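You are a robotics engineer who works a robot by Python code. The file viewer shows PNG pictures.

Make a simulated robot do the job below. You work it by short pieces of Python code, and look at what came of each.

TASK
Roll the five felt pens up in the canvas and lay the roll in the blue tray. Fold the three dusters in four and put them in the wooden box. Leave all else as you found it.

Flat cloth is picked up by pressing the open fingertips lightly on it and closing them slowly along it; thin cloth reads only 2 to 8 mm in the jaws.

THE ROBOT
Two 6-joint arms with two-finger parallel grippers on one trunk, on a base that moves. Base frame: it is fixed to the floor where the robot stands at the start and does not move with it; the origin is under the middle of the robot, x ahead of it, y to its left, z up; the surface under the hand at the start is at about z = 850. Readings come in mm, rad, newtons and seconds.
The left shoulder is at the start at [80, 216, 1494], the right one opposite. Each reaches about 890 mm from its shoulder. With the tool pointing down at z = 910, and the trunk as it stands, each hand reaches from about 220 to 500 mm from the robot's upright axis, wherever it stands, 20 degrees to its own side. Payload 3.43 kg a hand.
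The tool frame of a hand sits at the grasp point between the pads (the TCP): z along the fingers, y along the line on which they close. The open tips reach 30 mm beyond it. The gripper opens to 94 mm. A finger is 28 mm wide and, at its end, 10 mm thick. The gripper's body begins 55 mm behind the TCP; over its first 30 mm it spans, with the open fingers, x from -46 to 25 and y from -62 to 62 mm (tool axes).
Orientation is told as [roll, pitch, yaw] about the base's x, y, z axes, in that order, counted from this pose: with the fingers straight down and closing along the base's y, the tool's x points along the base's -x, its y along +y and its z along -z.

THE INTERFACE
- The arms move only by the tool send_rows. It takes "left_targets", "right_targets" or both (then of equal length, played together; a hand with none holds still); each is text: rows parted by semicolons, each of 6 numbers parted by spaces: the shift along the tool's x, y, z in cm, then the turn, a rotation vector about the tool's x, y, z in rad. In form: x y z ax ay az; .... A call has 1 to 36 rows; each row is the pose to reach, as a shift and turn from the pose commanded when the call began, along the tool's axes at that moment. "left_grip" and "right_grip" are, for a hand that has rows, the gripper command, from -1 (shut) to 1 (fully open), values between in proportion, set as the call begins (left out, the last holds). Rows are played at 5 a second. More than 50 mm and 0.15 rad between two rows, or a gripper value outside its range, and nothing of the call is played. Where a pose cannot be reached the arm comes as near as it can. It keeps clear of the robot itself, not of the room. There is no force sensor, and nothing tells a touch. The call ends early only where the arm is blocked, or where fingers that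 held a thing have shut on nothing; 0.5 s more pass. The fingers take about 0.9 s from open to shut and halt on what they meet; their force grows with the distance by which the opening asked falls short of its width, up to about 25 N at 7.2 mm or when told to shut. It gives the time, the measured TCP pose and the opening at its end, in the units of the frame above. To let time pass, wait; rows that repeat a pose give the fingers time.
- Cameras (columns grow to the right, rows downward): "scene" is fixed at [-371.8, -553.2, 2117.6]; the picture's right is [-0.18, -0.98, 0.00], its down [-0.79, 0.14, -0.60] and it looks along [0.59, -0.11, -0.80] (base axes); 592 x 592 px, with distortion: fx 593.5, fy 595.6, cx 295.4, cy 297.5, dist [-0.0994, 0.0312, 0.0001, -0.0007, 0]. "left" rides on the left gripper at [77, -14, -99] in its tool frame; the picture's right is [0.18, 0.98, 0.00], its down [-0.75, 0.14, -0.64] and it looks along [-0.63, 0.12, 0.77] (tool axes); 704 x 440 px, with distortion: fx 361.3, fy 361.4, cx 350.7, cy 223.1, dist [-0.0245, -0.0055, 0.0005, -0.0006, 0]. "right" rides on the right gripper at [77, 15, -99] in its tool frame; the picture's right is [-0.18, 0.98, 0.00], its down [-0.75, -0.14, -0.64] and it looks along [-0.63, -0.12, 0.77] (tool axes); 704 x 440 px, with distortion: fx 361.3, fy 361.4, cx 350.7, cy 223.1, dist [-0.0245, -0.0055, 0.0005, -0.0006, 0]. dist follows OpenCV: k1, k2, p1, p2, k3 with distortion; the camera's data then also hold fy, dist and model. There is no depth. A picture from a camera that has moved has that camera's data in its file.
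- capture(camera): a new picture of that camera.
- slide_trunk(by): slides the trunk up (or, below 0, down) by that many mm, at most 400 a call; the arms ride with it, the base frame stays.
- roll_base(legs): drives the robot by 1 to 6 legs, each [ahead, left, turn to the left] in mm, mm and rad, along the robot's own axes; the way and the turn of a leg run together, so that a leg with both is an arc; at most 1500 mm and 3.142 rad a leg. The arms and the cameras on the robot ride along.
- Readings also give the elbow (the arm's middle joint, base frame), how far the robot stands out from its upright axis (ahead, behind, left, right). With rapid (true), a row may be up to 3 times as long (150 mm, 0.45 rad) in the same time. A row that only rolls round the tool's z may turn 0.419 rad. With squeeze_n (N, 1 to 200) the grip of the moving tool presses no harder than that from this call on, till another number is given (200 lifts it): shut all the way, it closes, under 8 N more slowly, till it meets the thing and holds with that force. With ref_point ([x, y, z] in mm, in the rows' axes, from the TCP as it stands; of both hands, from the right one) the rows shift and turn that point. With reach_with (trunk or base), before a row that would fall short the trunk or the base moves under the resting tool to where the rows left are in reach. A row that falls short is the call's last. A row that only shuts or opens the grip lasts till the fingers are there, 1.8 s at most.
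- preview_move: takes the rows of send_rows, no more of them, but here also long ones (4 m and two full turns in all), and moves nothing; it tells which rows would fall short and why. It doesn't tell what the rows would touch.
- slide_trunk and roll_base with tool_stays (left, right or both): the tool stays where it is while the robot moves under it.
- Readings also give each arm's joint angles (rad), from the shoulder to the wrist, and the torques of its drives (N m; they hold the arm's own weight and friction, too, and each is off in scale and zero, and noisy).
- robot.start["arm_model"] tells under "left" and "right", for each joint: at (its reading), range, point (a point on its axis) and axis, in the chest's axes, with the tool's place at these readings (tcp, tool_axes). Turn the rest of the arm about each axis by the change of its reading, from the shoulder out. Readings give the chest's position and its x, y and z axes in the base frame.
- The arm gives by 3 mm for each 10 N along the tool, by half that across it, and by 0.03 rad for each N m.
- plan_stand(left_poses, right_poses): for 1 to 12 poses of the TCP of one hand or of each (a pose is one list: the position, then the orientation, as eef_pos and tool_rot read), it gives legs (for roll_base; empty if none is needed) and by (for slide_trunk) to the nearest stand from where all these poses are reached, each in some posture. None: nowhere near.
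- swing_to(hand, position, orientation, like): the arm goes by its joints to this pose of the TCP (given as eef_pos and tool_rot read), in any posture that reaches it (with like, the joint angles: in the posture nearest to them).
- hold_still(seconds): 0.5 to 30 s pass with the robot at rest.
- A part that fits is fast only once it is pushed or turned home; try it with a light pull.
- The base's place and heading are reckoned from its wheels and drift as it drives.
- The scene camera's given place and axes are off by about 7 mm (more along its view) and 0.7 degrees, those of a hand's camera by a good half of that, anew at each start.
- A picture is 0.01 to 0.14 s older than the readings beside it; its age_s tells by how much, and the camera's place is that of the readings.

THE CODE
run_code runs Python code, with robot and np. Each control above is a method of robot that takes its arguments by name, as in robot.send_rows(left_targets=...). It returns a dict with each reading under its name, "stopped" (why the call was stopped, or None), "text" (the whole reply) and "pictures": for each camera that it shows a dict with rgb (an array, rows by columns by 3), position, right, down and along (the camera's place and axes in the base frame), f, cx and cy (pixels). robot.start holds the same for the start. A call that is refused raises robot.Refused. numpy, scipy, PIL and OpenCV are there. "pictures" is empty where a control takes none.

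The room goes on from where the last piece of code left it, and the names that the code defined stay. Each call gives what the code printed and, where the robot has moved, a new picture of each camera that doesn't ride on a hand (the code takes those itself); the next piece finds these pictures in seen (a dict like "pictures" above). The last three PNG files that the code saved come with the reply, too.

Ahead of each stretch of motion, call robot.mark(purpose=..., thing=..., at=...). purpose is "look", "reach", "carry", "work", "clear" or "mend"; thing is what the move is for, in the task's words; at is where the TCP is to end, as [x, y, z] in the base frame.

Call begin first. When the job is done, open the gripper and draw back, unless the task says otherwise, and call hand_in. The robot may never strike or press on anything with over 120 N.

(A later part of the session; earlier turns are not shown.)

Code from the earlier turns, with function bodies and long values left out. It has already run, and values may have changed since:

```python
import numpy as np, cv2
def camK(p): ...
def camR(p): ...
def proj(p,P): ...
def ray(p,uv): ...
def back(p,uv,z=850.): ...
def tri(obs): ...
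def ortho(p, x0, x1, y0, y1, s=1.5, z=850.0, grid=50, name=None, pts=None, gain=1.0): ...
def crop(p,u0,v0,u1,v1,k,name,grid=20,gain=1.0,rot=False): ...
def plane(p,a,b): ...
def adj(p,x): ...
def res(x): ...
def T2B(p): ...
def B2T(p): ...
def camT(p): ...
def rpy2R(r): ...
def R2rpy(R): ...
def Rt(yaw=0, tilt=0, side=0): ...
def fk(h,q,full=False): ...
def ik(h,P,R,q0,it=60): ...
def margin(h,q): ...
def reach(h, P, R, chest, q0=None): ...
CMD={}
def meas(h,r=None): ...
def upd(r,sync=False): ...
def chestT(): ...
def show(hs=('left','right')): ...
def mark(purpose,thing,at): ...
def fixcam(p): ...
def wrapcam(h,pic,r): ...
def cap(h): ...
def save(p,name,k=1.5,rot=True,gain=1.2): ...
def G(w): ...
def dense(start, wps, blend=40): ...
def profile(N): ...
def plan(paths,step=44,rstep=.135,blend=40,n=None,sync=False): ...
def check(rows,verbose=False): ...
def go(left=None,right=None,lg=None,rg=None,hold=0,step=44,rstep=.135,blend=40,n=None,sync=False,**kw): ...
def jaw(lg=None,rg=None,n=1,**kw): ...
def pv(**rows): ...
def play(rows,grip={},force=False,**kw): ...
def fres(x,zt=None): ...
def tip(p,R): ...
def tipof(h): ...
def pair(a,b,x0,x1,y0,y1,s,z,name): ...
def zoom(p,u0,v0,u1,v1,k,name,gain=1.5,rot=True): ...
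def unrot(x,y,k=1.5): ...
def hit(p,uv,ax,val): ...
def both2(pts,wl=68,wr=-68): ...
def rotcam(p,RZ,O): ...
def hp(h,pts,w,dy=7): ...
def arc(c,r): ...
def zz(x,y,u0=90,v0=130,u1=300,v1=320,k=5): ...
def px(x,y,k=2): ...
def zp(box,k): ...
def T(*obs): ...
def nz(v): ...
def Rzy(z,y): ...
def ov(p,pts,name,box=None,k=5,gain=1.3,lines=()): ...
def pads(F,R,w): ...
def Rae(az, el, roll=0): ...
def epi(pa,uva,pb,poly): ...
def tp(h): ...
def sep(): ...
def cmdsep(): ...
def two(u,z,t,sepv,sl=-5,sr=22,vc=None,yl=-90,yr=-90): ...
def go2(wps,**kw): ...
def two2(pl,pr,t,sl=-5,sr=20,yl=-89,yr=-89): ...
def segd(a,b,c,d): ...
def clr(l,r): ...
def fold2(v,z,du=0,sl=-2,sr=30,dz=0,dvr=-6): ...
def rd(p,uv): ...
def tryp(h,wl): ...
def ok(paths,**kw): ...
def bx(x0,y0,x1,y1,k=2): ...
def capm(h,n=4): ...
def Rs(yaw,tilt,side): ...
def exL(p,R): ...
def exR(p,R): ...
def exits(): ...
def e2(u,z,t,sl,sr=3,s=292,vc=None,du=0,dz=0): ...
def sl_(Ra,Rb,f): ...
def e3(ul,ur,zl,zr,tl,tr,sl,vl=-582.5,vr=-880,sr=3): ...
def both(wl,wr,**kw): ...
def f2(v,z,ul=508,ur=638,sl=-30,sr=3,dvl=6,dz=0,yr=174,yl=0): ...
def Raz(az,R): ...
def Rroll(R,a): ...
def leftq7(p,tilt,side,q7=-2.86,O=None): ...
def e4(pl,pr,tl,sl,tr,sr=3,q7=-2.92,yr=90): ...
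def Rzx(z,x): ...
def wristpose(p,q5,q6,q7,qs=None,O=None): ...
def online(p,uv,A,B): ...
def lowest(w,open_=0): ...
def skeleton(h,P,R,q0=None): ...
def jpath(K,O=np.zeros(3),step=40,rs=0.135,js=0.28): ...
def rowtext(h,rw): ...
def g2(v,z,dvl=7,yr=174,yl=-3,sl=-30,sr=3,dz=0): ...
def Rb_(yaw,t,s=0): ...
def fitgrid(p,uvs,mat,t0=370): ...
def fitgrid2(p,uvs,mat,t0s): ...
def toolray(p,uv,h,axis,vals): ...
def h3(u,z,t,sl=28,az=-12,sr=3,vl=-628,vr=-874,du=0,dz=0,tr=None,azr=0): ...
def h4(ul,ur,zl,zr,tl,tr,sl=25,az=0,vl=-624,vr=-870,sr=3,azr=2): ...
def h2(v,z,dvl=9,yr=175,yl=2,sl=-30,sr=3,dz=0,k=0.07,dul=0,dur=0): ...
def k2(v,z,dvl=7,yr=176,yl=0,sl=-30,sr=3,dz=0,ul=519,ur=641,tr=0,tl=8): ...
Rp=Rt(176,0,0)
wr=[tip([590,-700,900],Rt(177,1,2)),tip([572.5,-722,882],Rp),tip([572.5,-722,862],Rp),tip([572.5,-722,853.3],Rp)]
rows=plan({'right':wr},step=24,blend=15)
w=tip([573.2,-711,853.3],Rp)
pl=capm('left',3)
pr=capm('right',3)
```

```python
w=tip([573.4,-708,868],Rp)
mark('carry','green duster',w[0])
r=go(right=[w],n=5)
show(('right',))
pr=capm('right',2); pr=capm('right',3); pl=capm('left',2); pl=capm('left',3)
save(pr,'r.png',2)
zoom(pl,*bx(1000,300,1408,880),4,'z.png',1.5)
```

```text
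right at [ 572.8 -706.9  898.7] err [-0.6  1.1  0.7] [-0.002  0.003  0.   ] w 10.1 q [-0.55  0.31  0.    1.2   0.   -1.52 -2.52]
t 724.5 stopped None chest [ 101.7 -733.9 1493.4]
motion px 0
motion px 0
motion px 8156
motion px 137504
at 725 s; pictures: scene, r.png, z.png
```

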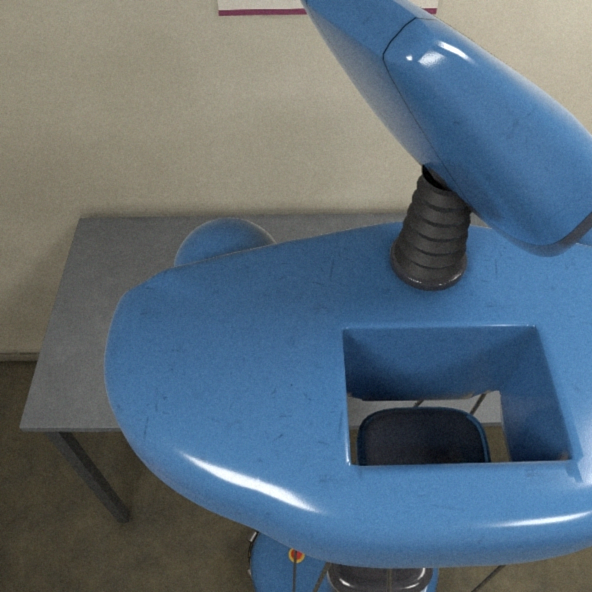

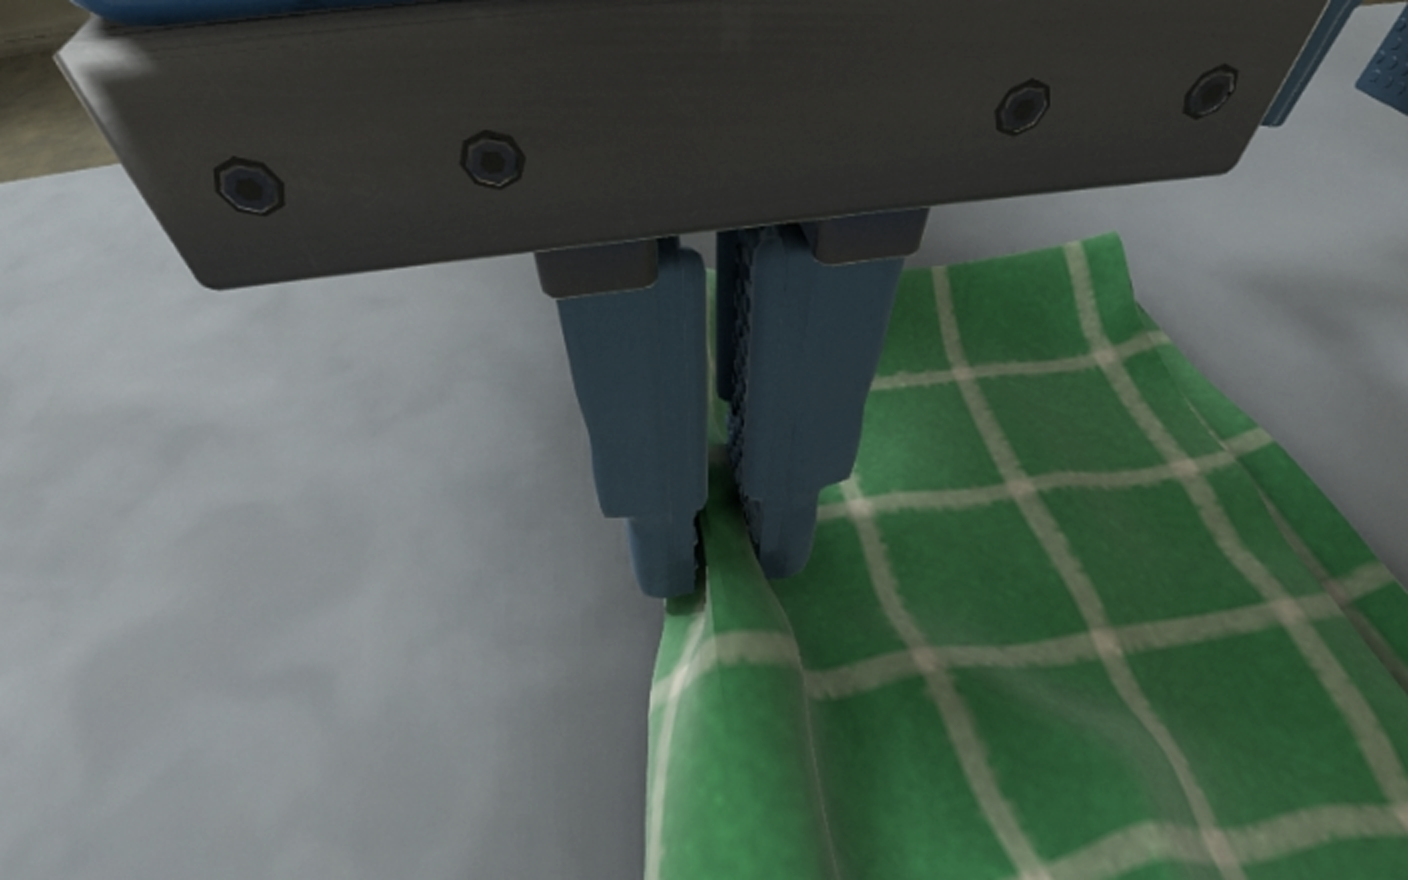

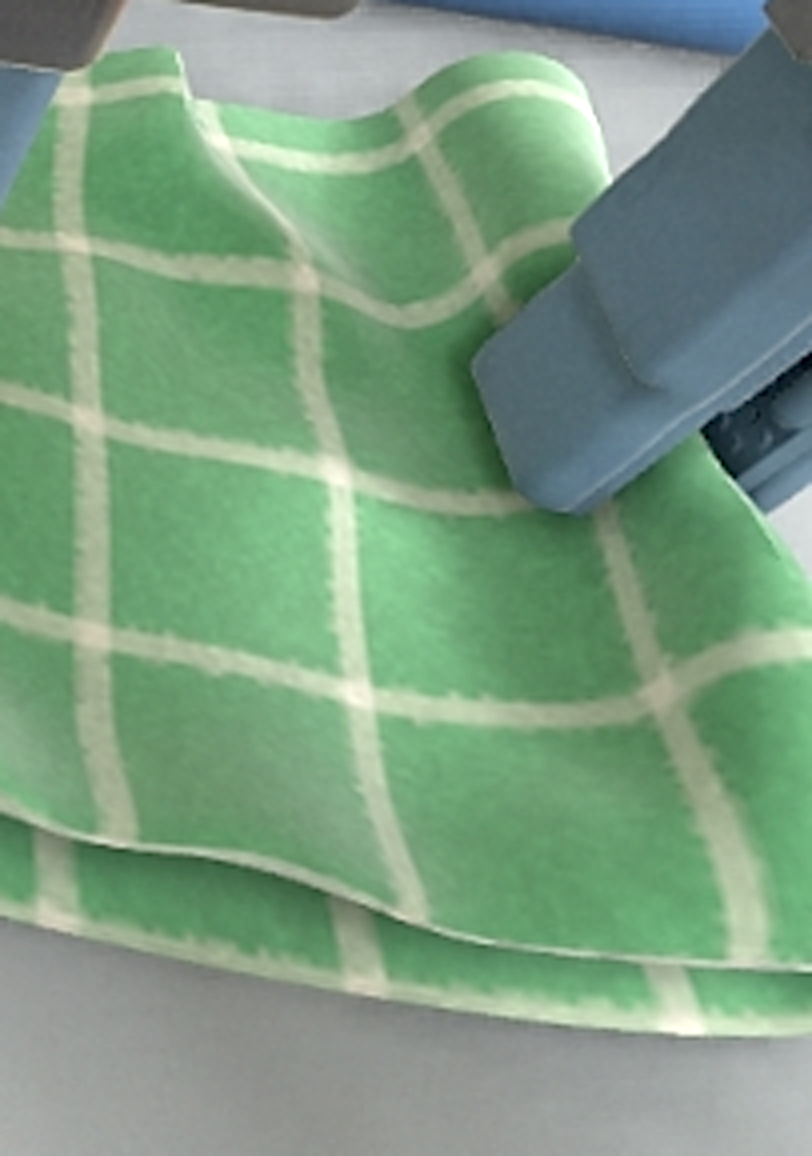

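```python
w=tip([574.5,-692,915],Rt(176,2,0))
mark('carry','green duster',w[0])
r=go(right=[w],step=12)
show(('right',))
pr=capm('right',2); pr=capm('right',3); pl=capm('left',2); pl=capm('left',3)
save(pr,'r.png',2,gain=1.6); save(pl,'l.png',2)
```

```text
right at [ 572.8 -691.2  945.7] err [-0.6  0.8  0.7] [-0.002  0.004  0.   ] w 10.1 q [-0.59  0.3   0.    1.36 -0.02 -1.64 -2.48]
t 726.2 stopped None chest [ 101.7 -733.9 1493.4]
motion px 0
motion px 0
motion px 0
motion px 0
at 726 s; pictures: scene, r.png, l.png
```

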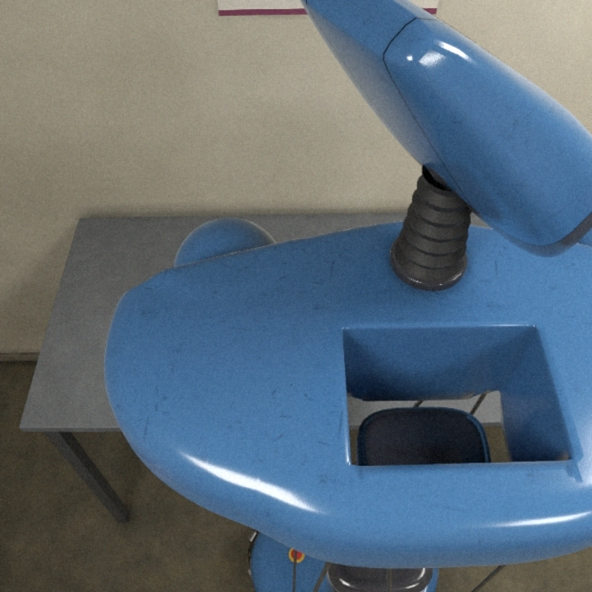

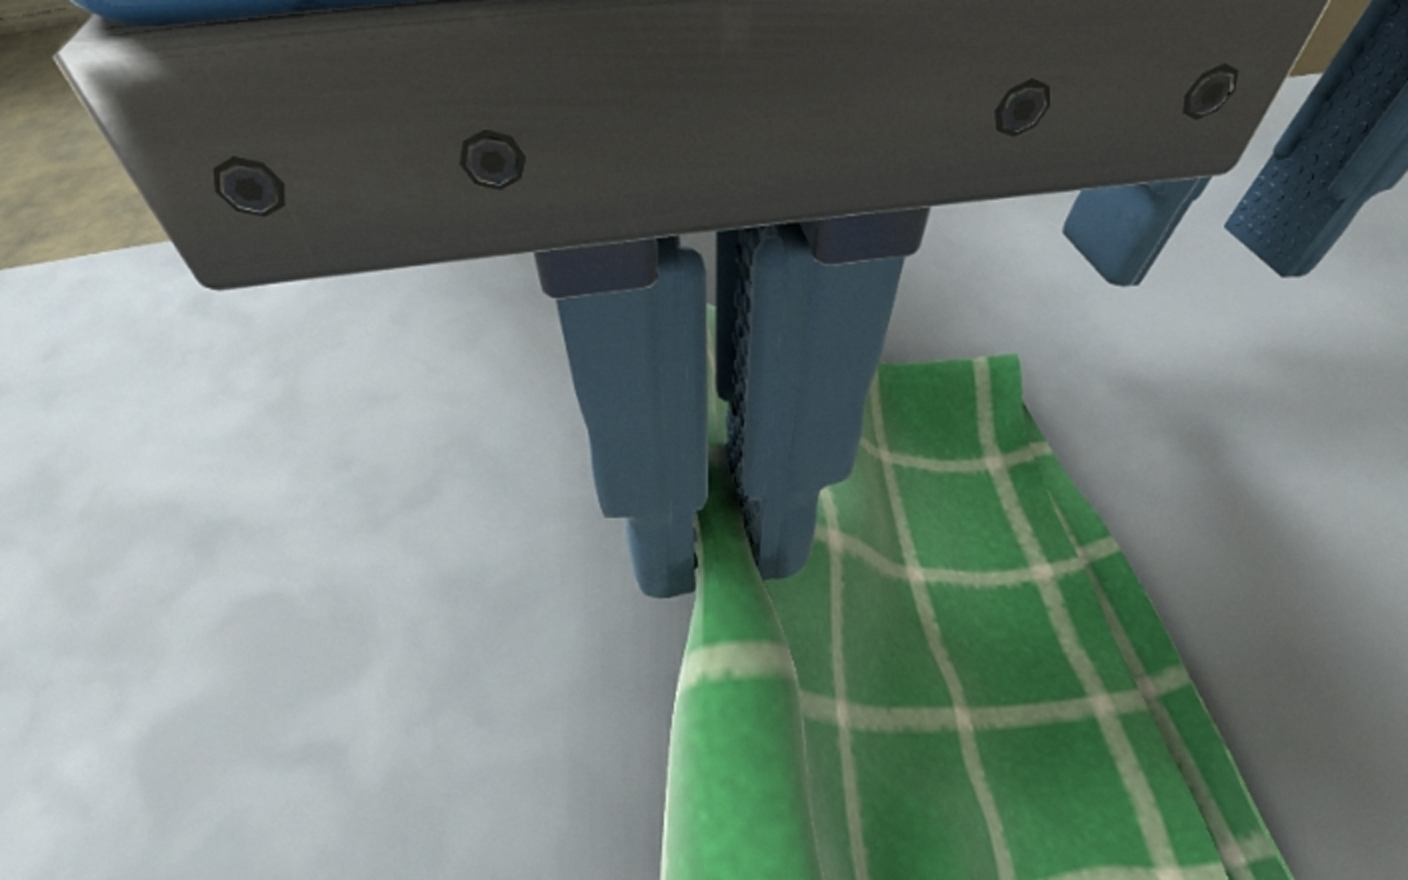

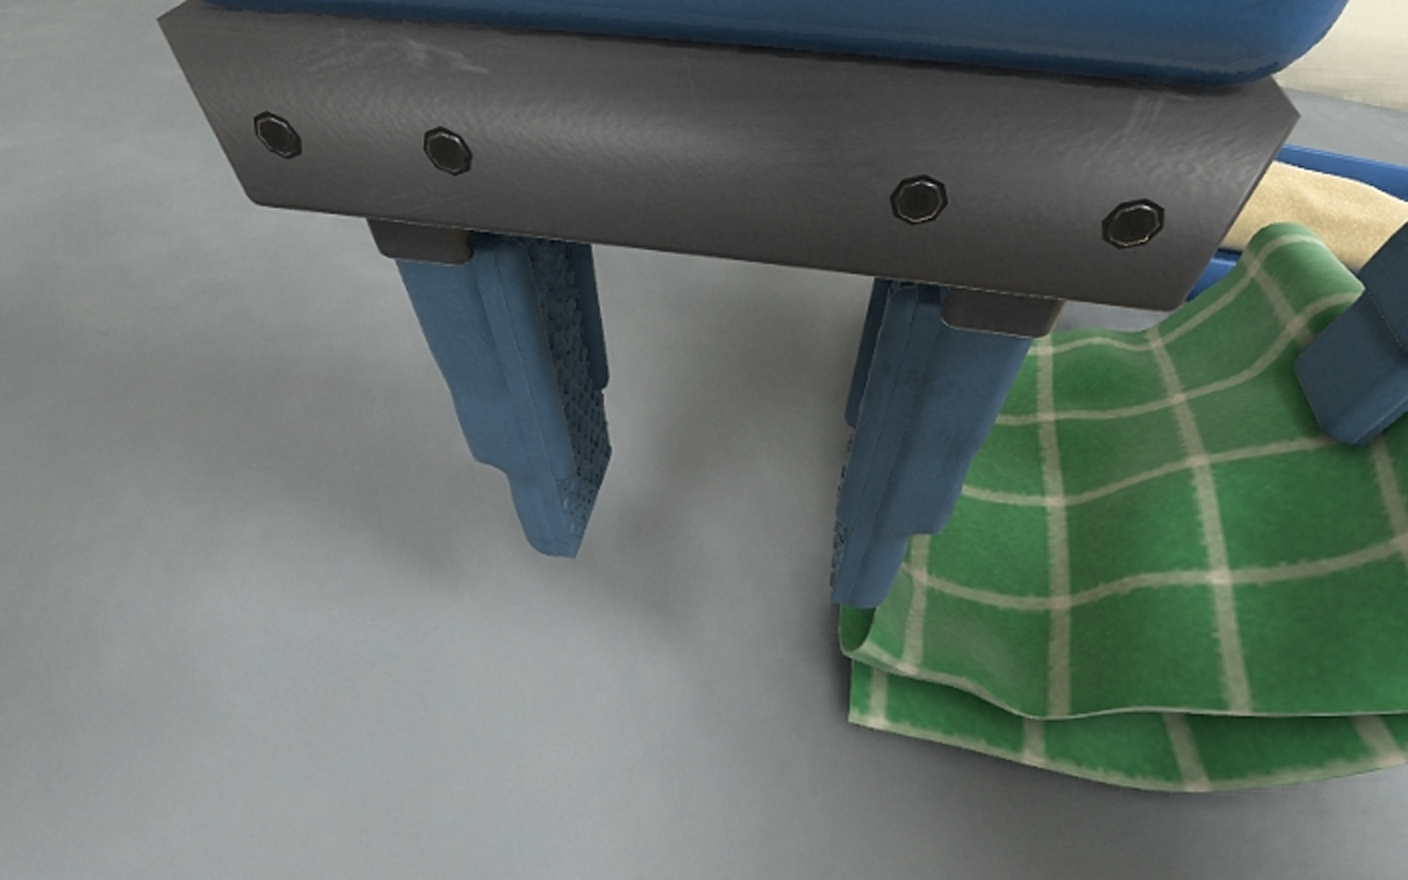

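```python
print([np.round(back(pr,px(x,y),856),1) for x,y in [(1082,555),(1117,543),(1148,690),(1187,675)]])
w=tip([575,-684,958],Rt(175,3,0))
mark('carry','green duster',w[0])
r=go(right=[w],step=12)
show(('right',))
pr=capm('right',2); pr=capm('right',3); pl=capm('left',2); pl=capm('left',3)
save(pr,'r.png',2,gain=1.6); save(pl,'l.png',2)
```

```text
[array([ 577.3, -580.1,  856. ]), array([ 576.5, -567.8,  856. ]), array([ 616.7, -585.2,  856. ]), array([ 616. , -572.7,  856. ])]
right at [ 573.6 -683.3  989.1] err [0.1 0.7 1.1] [-0.002  0.01   0.002] w 10.1 q [-0.6   0.32  0.    1.48 -0.03 -1.76 -2.45]
t 727.8 stopped None chest [ 101.8 -734.  1493.4]
motion px 0
motion px 0
motion px 130
motion px 0
at 728 s; pictures: scene, r.png, l.png
```

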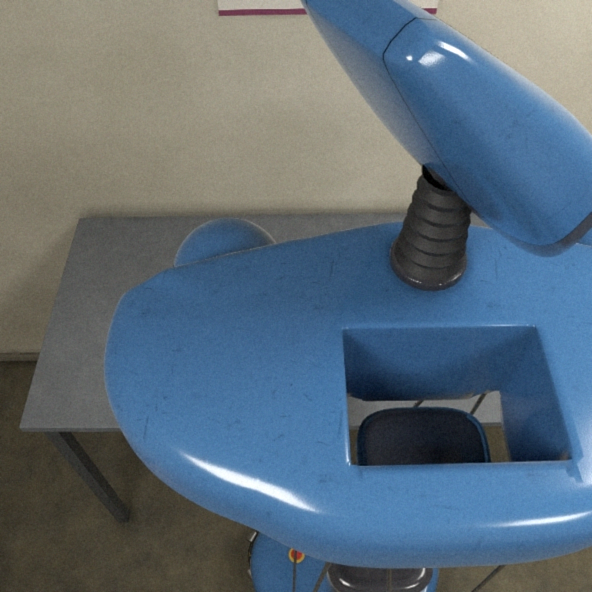

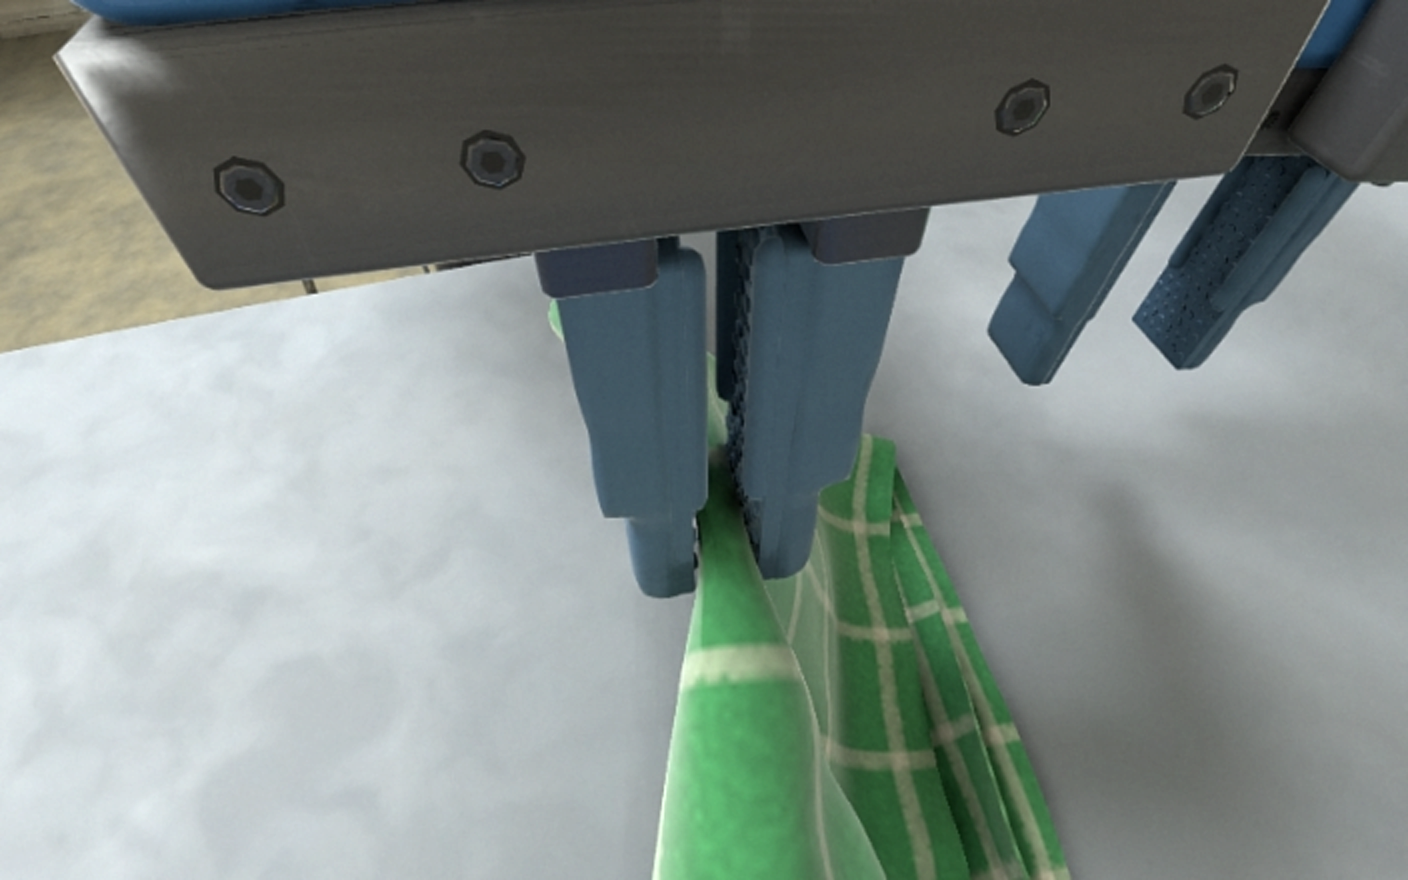

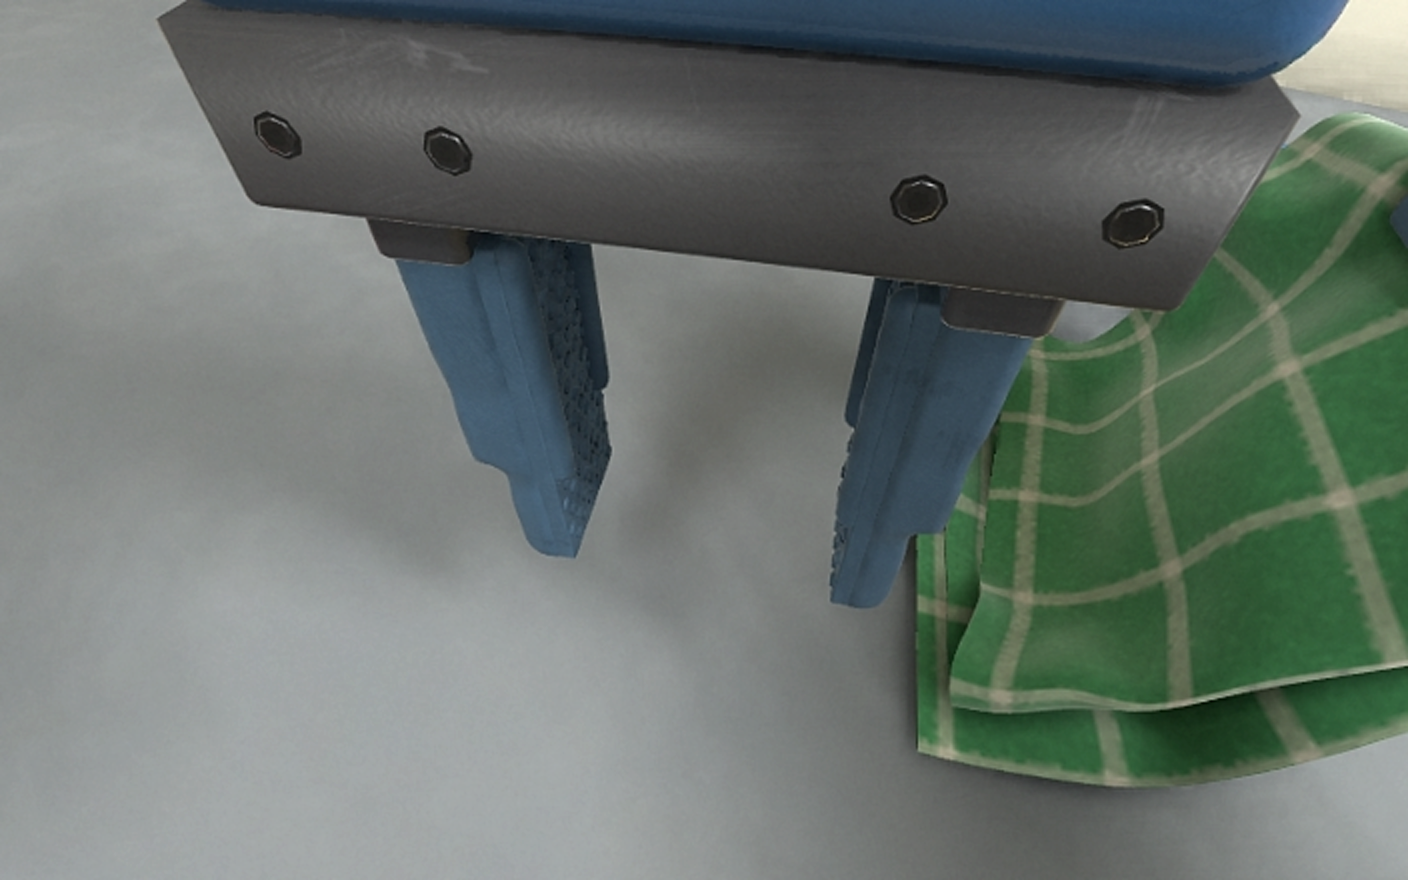

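```python
zoom(pr,*bx(780,400,1140,880),6,'z.png',2.0)
for nm,(x,y) in dict(top1=(912,635),l2_1=(940,607),l3_1=(965,613),top2=(936,760),l2_2=(976,722),l3_2=(1019,732),top0=(890,528),l3_0=(921,519)).items():
    print(nm,[np.round(back(pr,px(x,y),z),1) for z in (853,858)])
```

```text
top1 [array([ 575.7, -612.2,  853. ]), array([ 577.2, -614.3,  858. ])]
l2_1 [array([ 569. , -598.5,  853. ]), array([ 570.7, -600.9,  858. ])]
l3_1 [array([ 573.4, -591.2,  853. ]), array([ 574.9, -593.7,  858. ])]
top2 [array([ 614. , -622.2,  853. ]), array([ 614.7, -624. ,  858. ])]
l2_2 [array([ 607.2, -605. ,  853. ]), array([ 608. , -607.2,  858. ])]
l3_2 [array([ 613.6, -593.5,  853. ]), array([ 614.3, -595.9,  858. ])]
top0 [array([ 535.7, -602.3,  853. ]), array([ 538.1, -604.5,  858. ])]
l3_0 [array([ 535.2, -589.5,  853. ]), array([ 537.6, -592. ,  858. ])]
at 728 s; pictures: z.png
```

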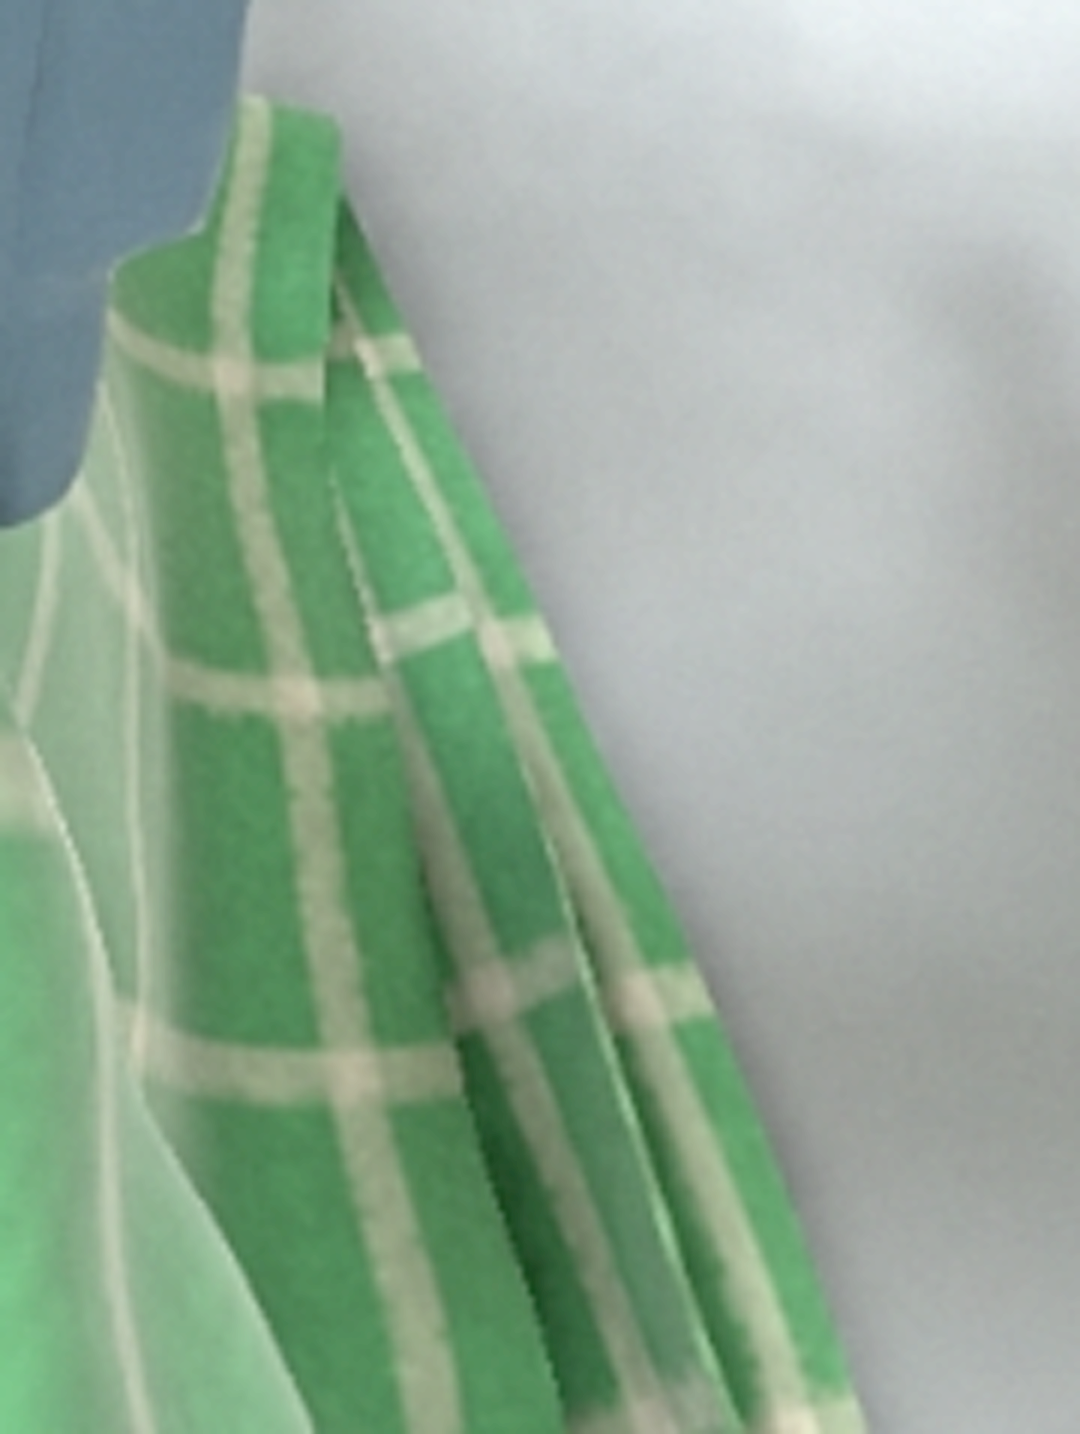

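```python
w=tip([574.5,-694,912],Rt(176,2,3))
mark('mend','green duster',w[0])
r=go(right=[w],step=10)
show(('right',))
pr=capm('right',2); pr=capm('right',3); pl=capm('left',2); pl=capm('left',3)
save(pr,'r.png',2,gain=1.6); save(pl,'l.png',2)
```

```text
right at [ 572.6 -695.1  942.3] err [-0.8  0.5  0.4] [-0.002  0.005 -0.003] w 10.1 q [-0.56  0.28  0.    1.38  0.03 -1.61 -2.5 ]
t 729.7 stopped None chest [ 101.7 -734.  1493.4]
motion px 0
motion px 0
motion px 0
motion px 0
at 730 s; pictures: scene, r.png, l.png
```

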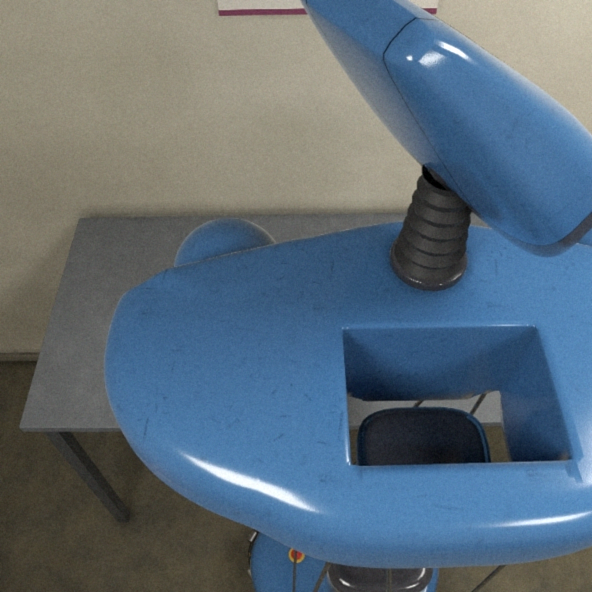

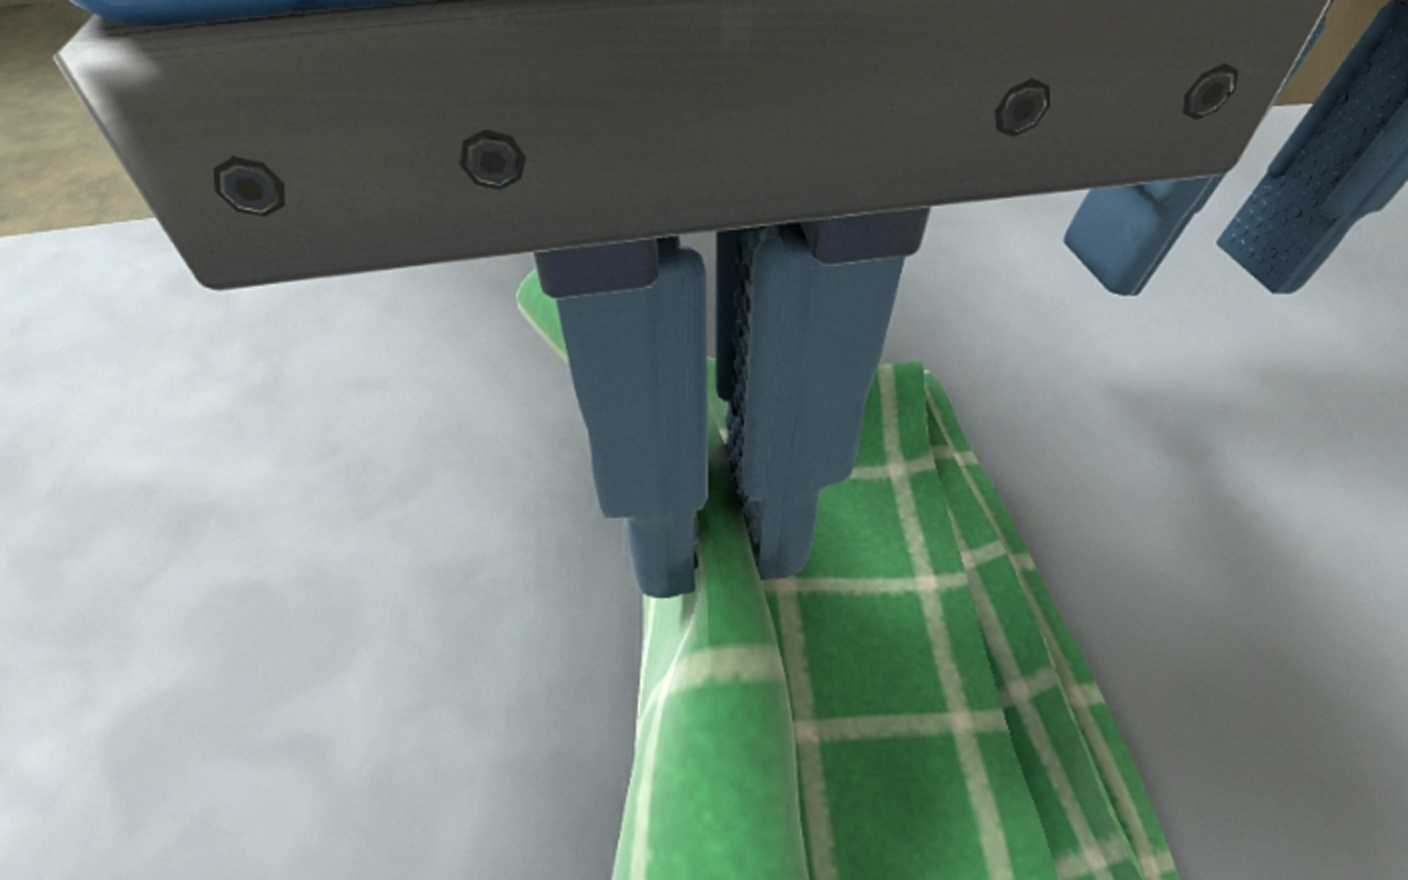

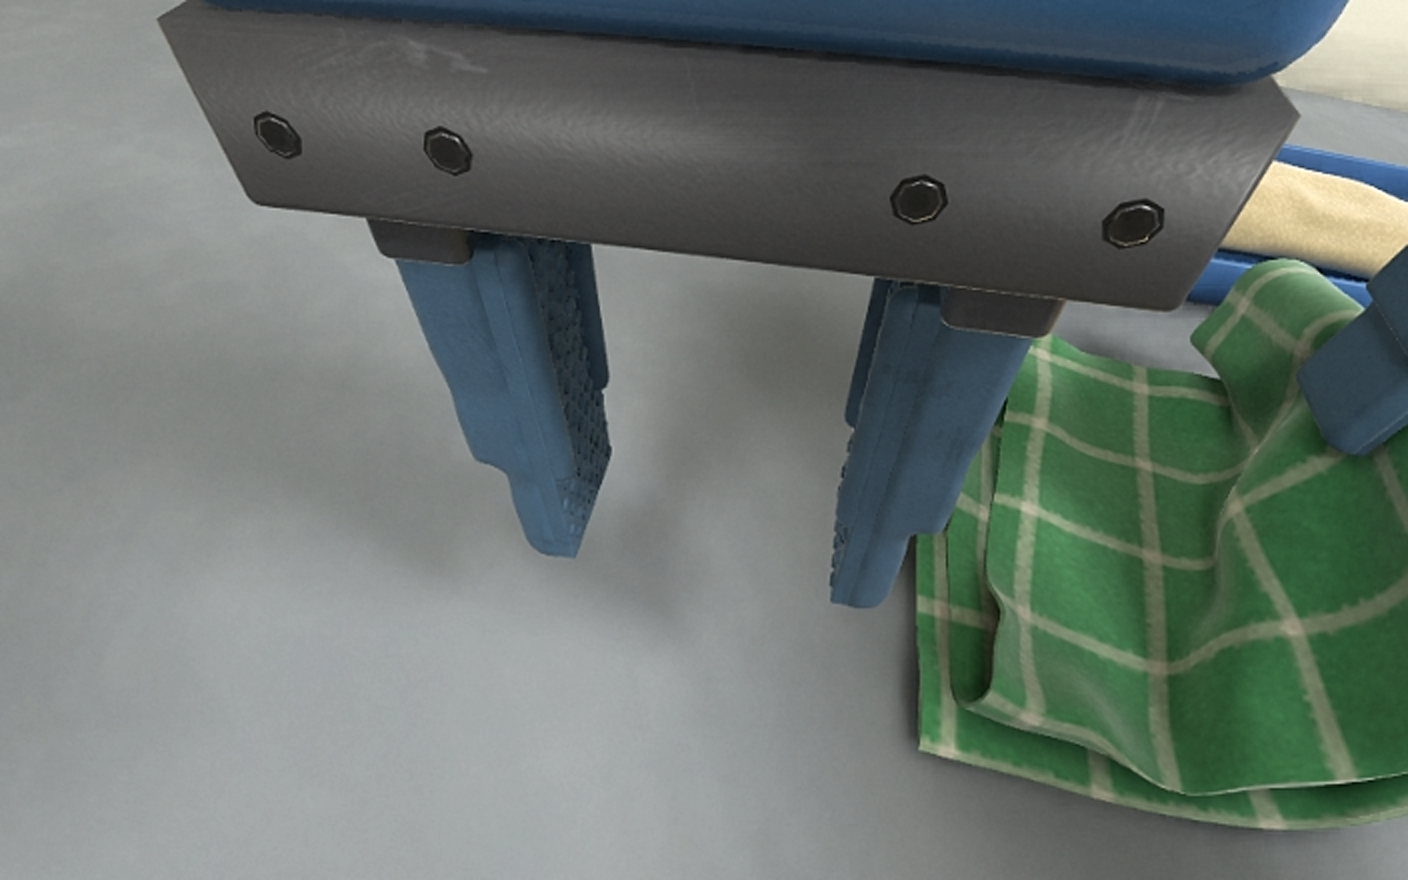

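```python
wl=[tip([480,-550,925],Rt(-2,14,-4)),tip([452,-620,955],Rt(0,32,0)),tip([452,-706,970],Rt(0,45,0))]
wr=[tip([574.7,-696,924],Rt(176,2,4)),tip([574.9,-698,936],Rt(176,1,6)),tip([575,-698,948],Rt(176,0,8))]
rows,ff,txt=both(wl,wr,step=26,blend=40); print(ff,txt); check(rows,True)
for w in [wl[-1],tip([522,-706,915],Rt(0,45,0)),tip([522,-706,915],Rt(0,50,20))]:
    print(clr(w,wr[-1]),clr(w,tip([575,-705,925],Rt(176,0,15))))
print(np.round(Rt(0,45,0),2),np.round(Rt(0,45,20),2))
```

```text
[214, 220, 223, 221, 215, 206, 195, 181, 170, 164] every row is in reach
left 10 rows; margin 0.37 jump 0.22 end [-1.06 -0.39  0.    2.05 -0.7  -1.29  1.13]
right 10 rows; margin 0.3 jump 0.02 end [-0.5   0.27  0.    1.51  0.12 -1.7  -2.54]
{'el': 0.0, 'er': 0.0, 'ml': 0.51, 'mr': 0.31, 'ff': 164, 'fh': 290, 'hf': 158, 'hh': 183, 'q7': (np.float64(1.13), np.float64(-2.54))} {'el': 0.0, 'er': 0.0, 'ml': 0.51, 'mr': 0.38, 'ff': 177, 'fh': 294, 'hf': 168, 'hh': 185, 'q7': (np.float64(1.13), np.float64(-2.62))}
{'el': 0.0, 'er': 0.0, 'ml': 0.78, 'mr': 0.31, 'ff': 153, 'fh': 219, 'hf': 153, 'hh': 127, 'q7': (np.float64(1.02), np.float64(-2.54))} {'el': 0.0, 'er': 0.0, 'ml': 0.78, 'mr': 0.38, 'ff': 162, 'fh': 223, 'hf': 162, 'hh': 119, 'q7': (np.float64(1.02), np.float64(-2.62))}
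{'el': 0.0, 'er': 0.0, 'ml': 0.66, 'mr': 0.31, 'ff': 129, 'fh': 238, 'hf': 129, 'hh': 136, 'q7': (np.float64(1.18), np.float64(-2.54))} {'el': 0.0, 'er': 0.0, 'ml': 0.66, 'mr': 0.38, 'ff': 129, 'fh': 232, 'hf': 129, 'hh': 124, 'q7': (np.float64(1.18), np.float64(-2.62))}
[[-0.71  0.    0.71]
 [ 0.    1.    0.  ]
 [-0.71  0.   -0.71]] [[-0.71 -0.13  0.69]
 [ 0.13  0.94  0.31]
 [-0.69  0.31 -0.65]]
at 730 s; pictures: scene
```

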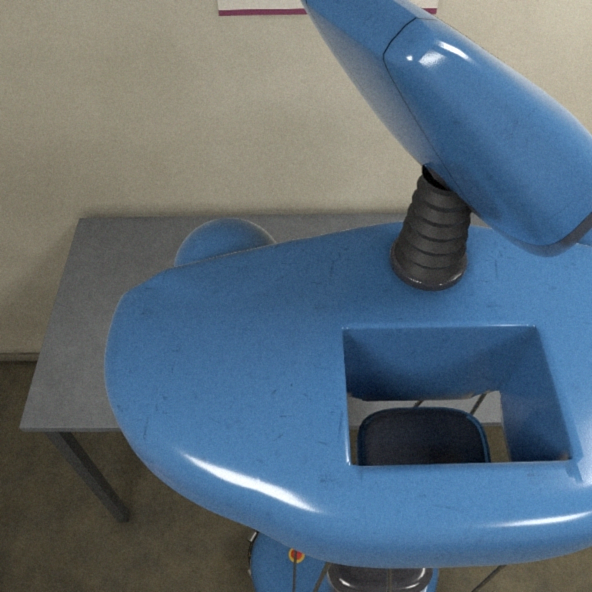

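```python
wl[-1]=tip([452,-712,965],Rt(0,45,0))
rows,ff,txt=both(wl,wr,step=26,blend=40)
mark('mend','green duster',wl[-1][0])
r=play(rows,{'left':64})
show()
pr=capm('right',2); pr=capm('right',3); pl=capm('left',2); pl=capm('left',3)
save(pr,'r.png',2,gain=1.6); save(pl,'l.png',2)
```

```text
left at [ 430.8 -713.   986.6] err [-0.  -1.   0.4] [0.004 0.003 0.002] w 64.0 q [-1.08 -0.37  0.    2.03 -0.7  -1.3   1.15]
right at [ 574.9 -701.8  978.2] err [-0.1  0.4  0.5] [-0.001  0.    -0.004] w 10.3 q [-0.5   0.27  0.    1.51  0.12 -1.7  -2.54]
t 732.2 stopped None chest [ 101.8 -734.  1493.4]
motion px 0
motion px 0
motion px 0
motion px 0
at 732 s; pictures: scene, r.png, l.png
```

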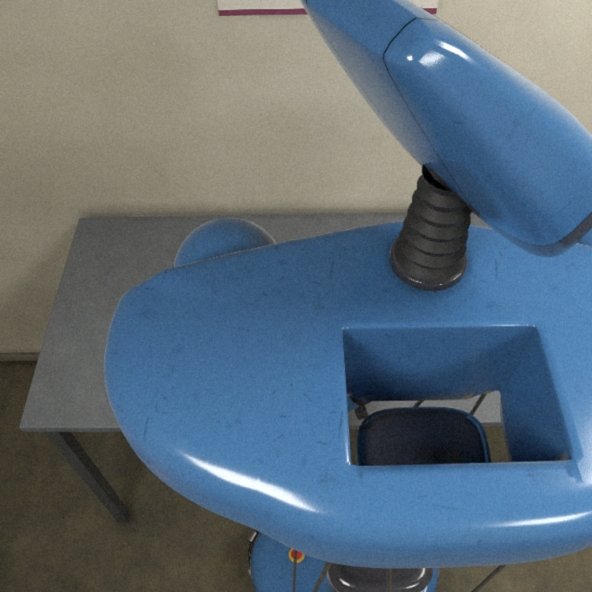

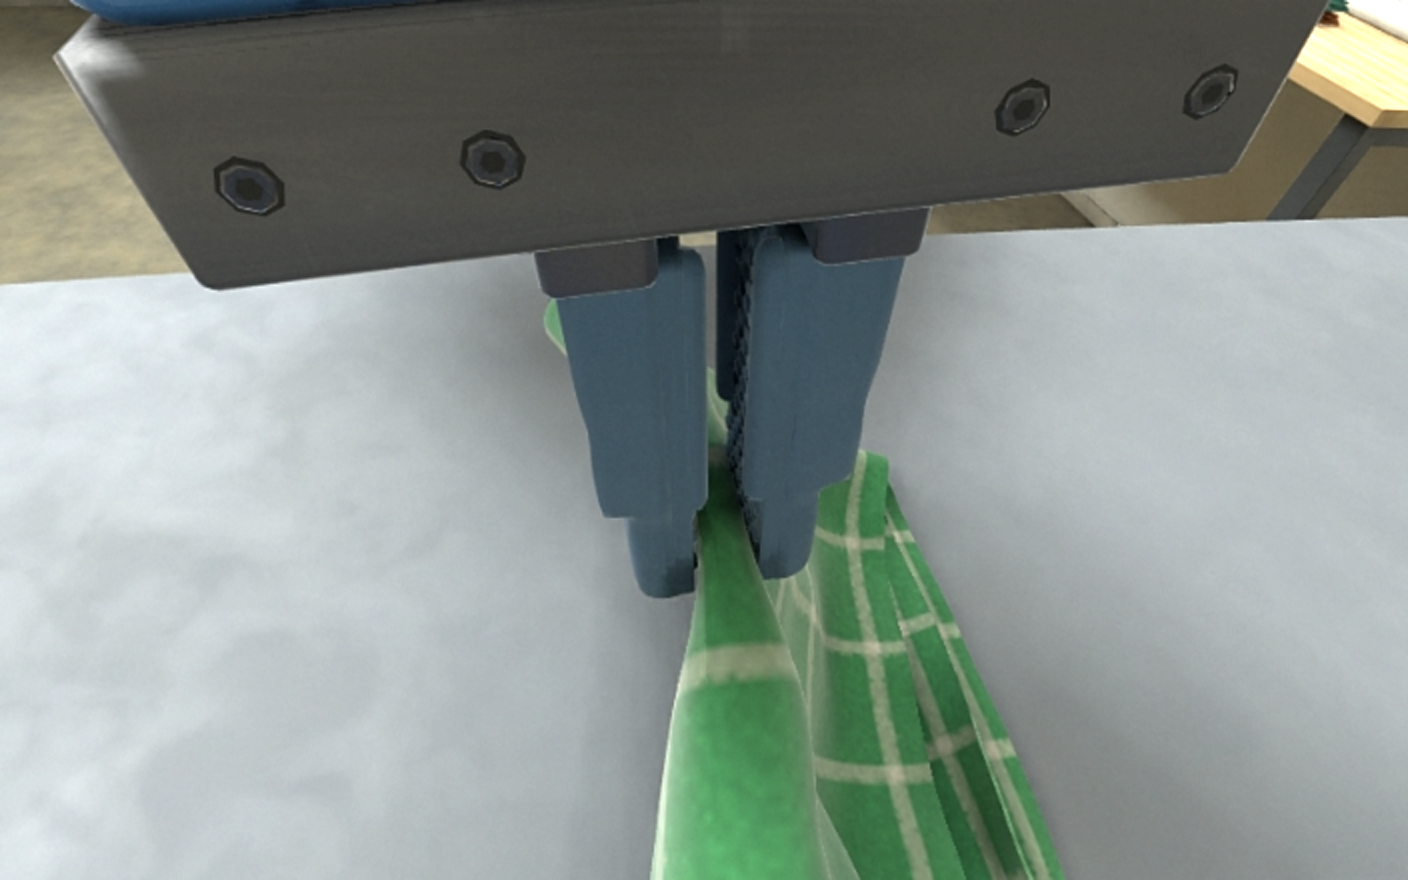

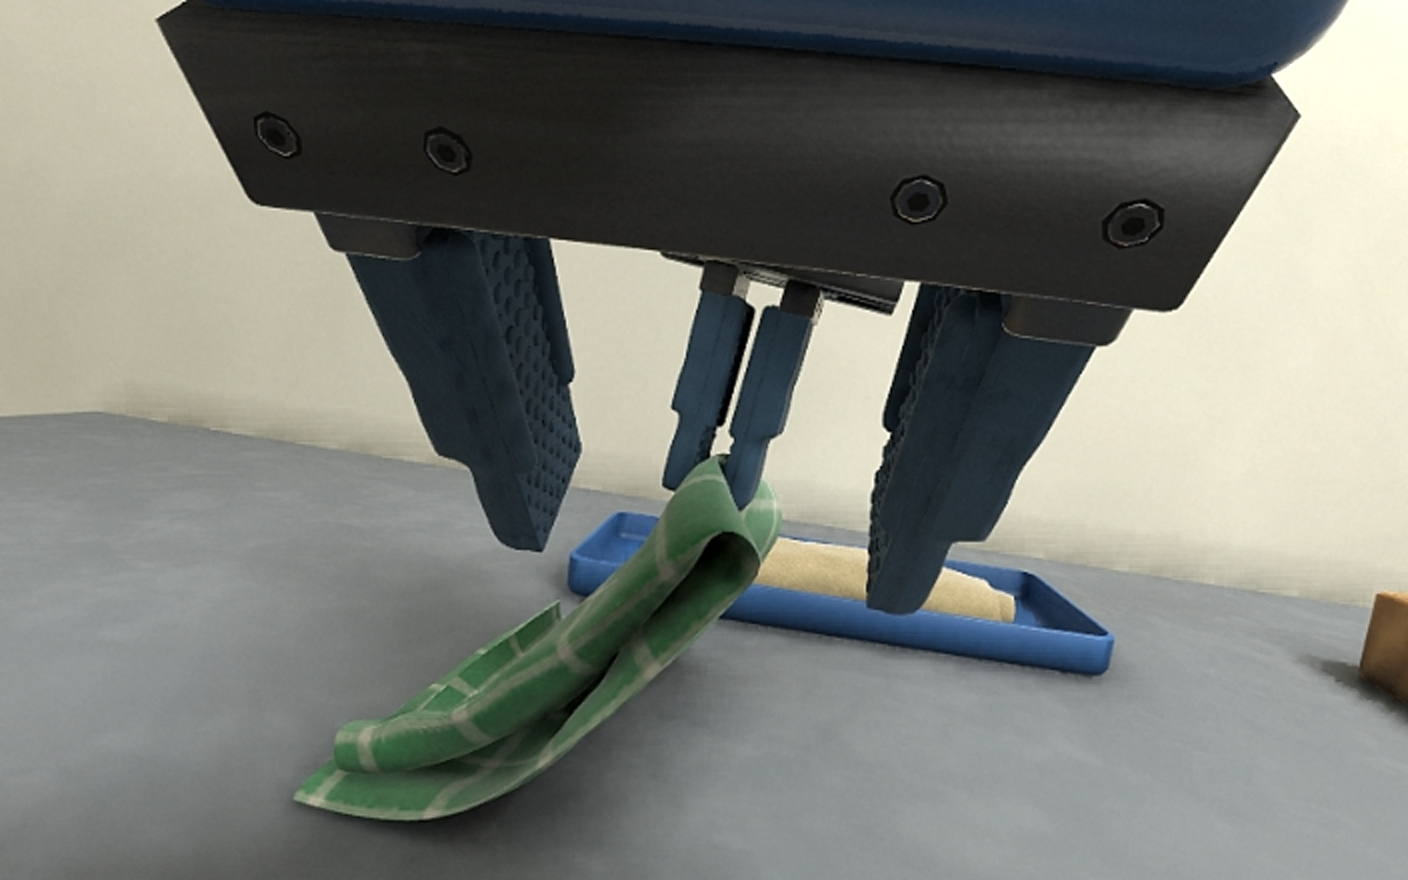

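```python
box=bx(520,400,860,740)
zoom(pl,*box,7,'z.png',2.0)
zl=zp(box,7)
box2=bx(480,260,700,460)
zoom(pr,*box2,7,'z2.png',2.0)
zr=zp(box2,7)
import inspect
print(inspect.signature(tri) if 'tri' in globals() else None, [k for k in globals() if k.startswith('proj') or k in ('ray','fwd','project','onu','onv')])
print(pl['position'],pl['along'])
```

```text
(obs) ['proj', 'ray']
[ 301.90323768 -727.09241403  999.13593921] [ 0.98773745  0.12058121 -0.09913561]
at 732 s; pictures: z.png, z2.png
```

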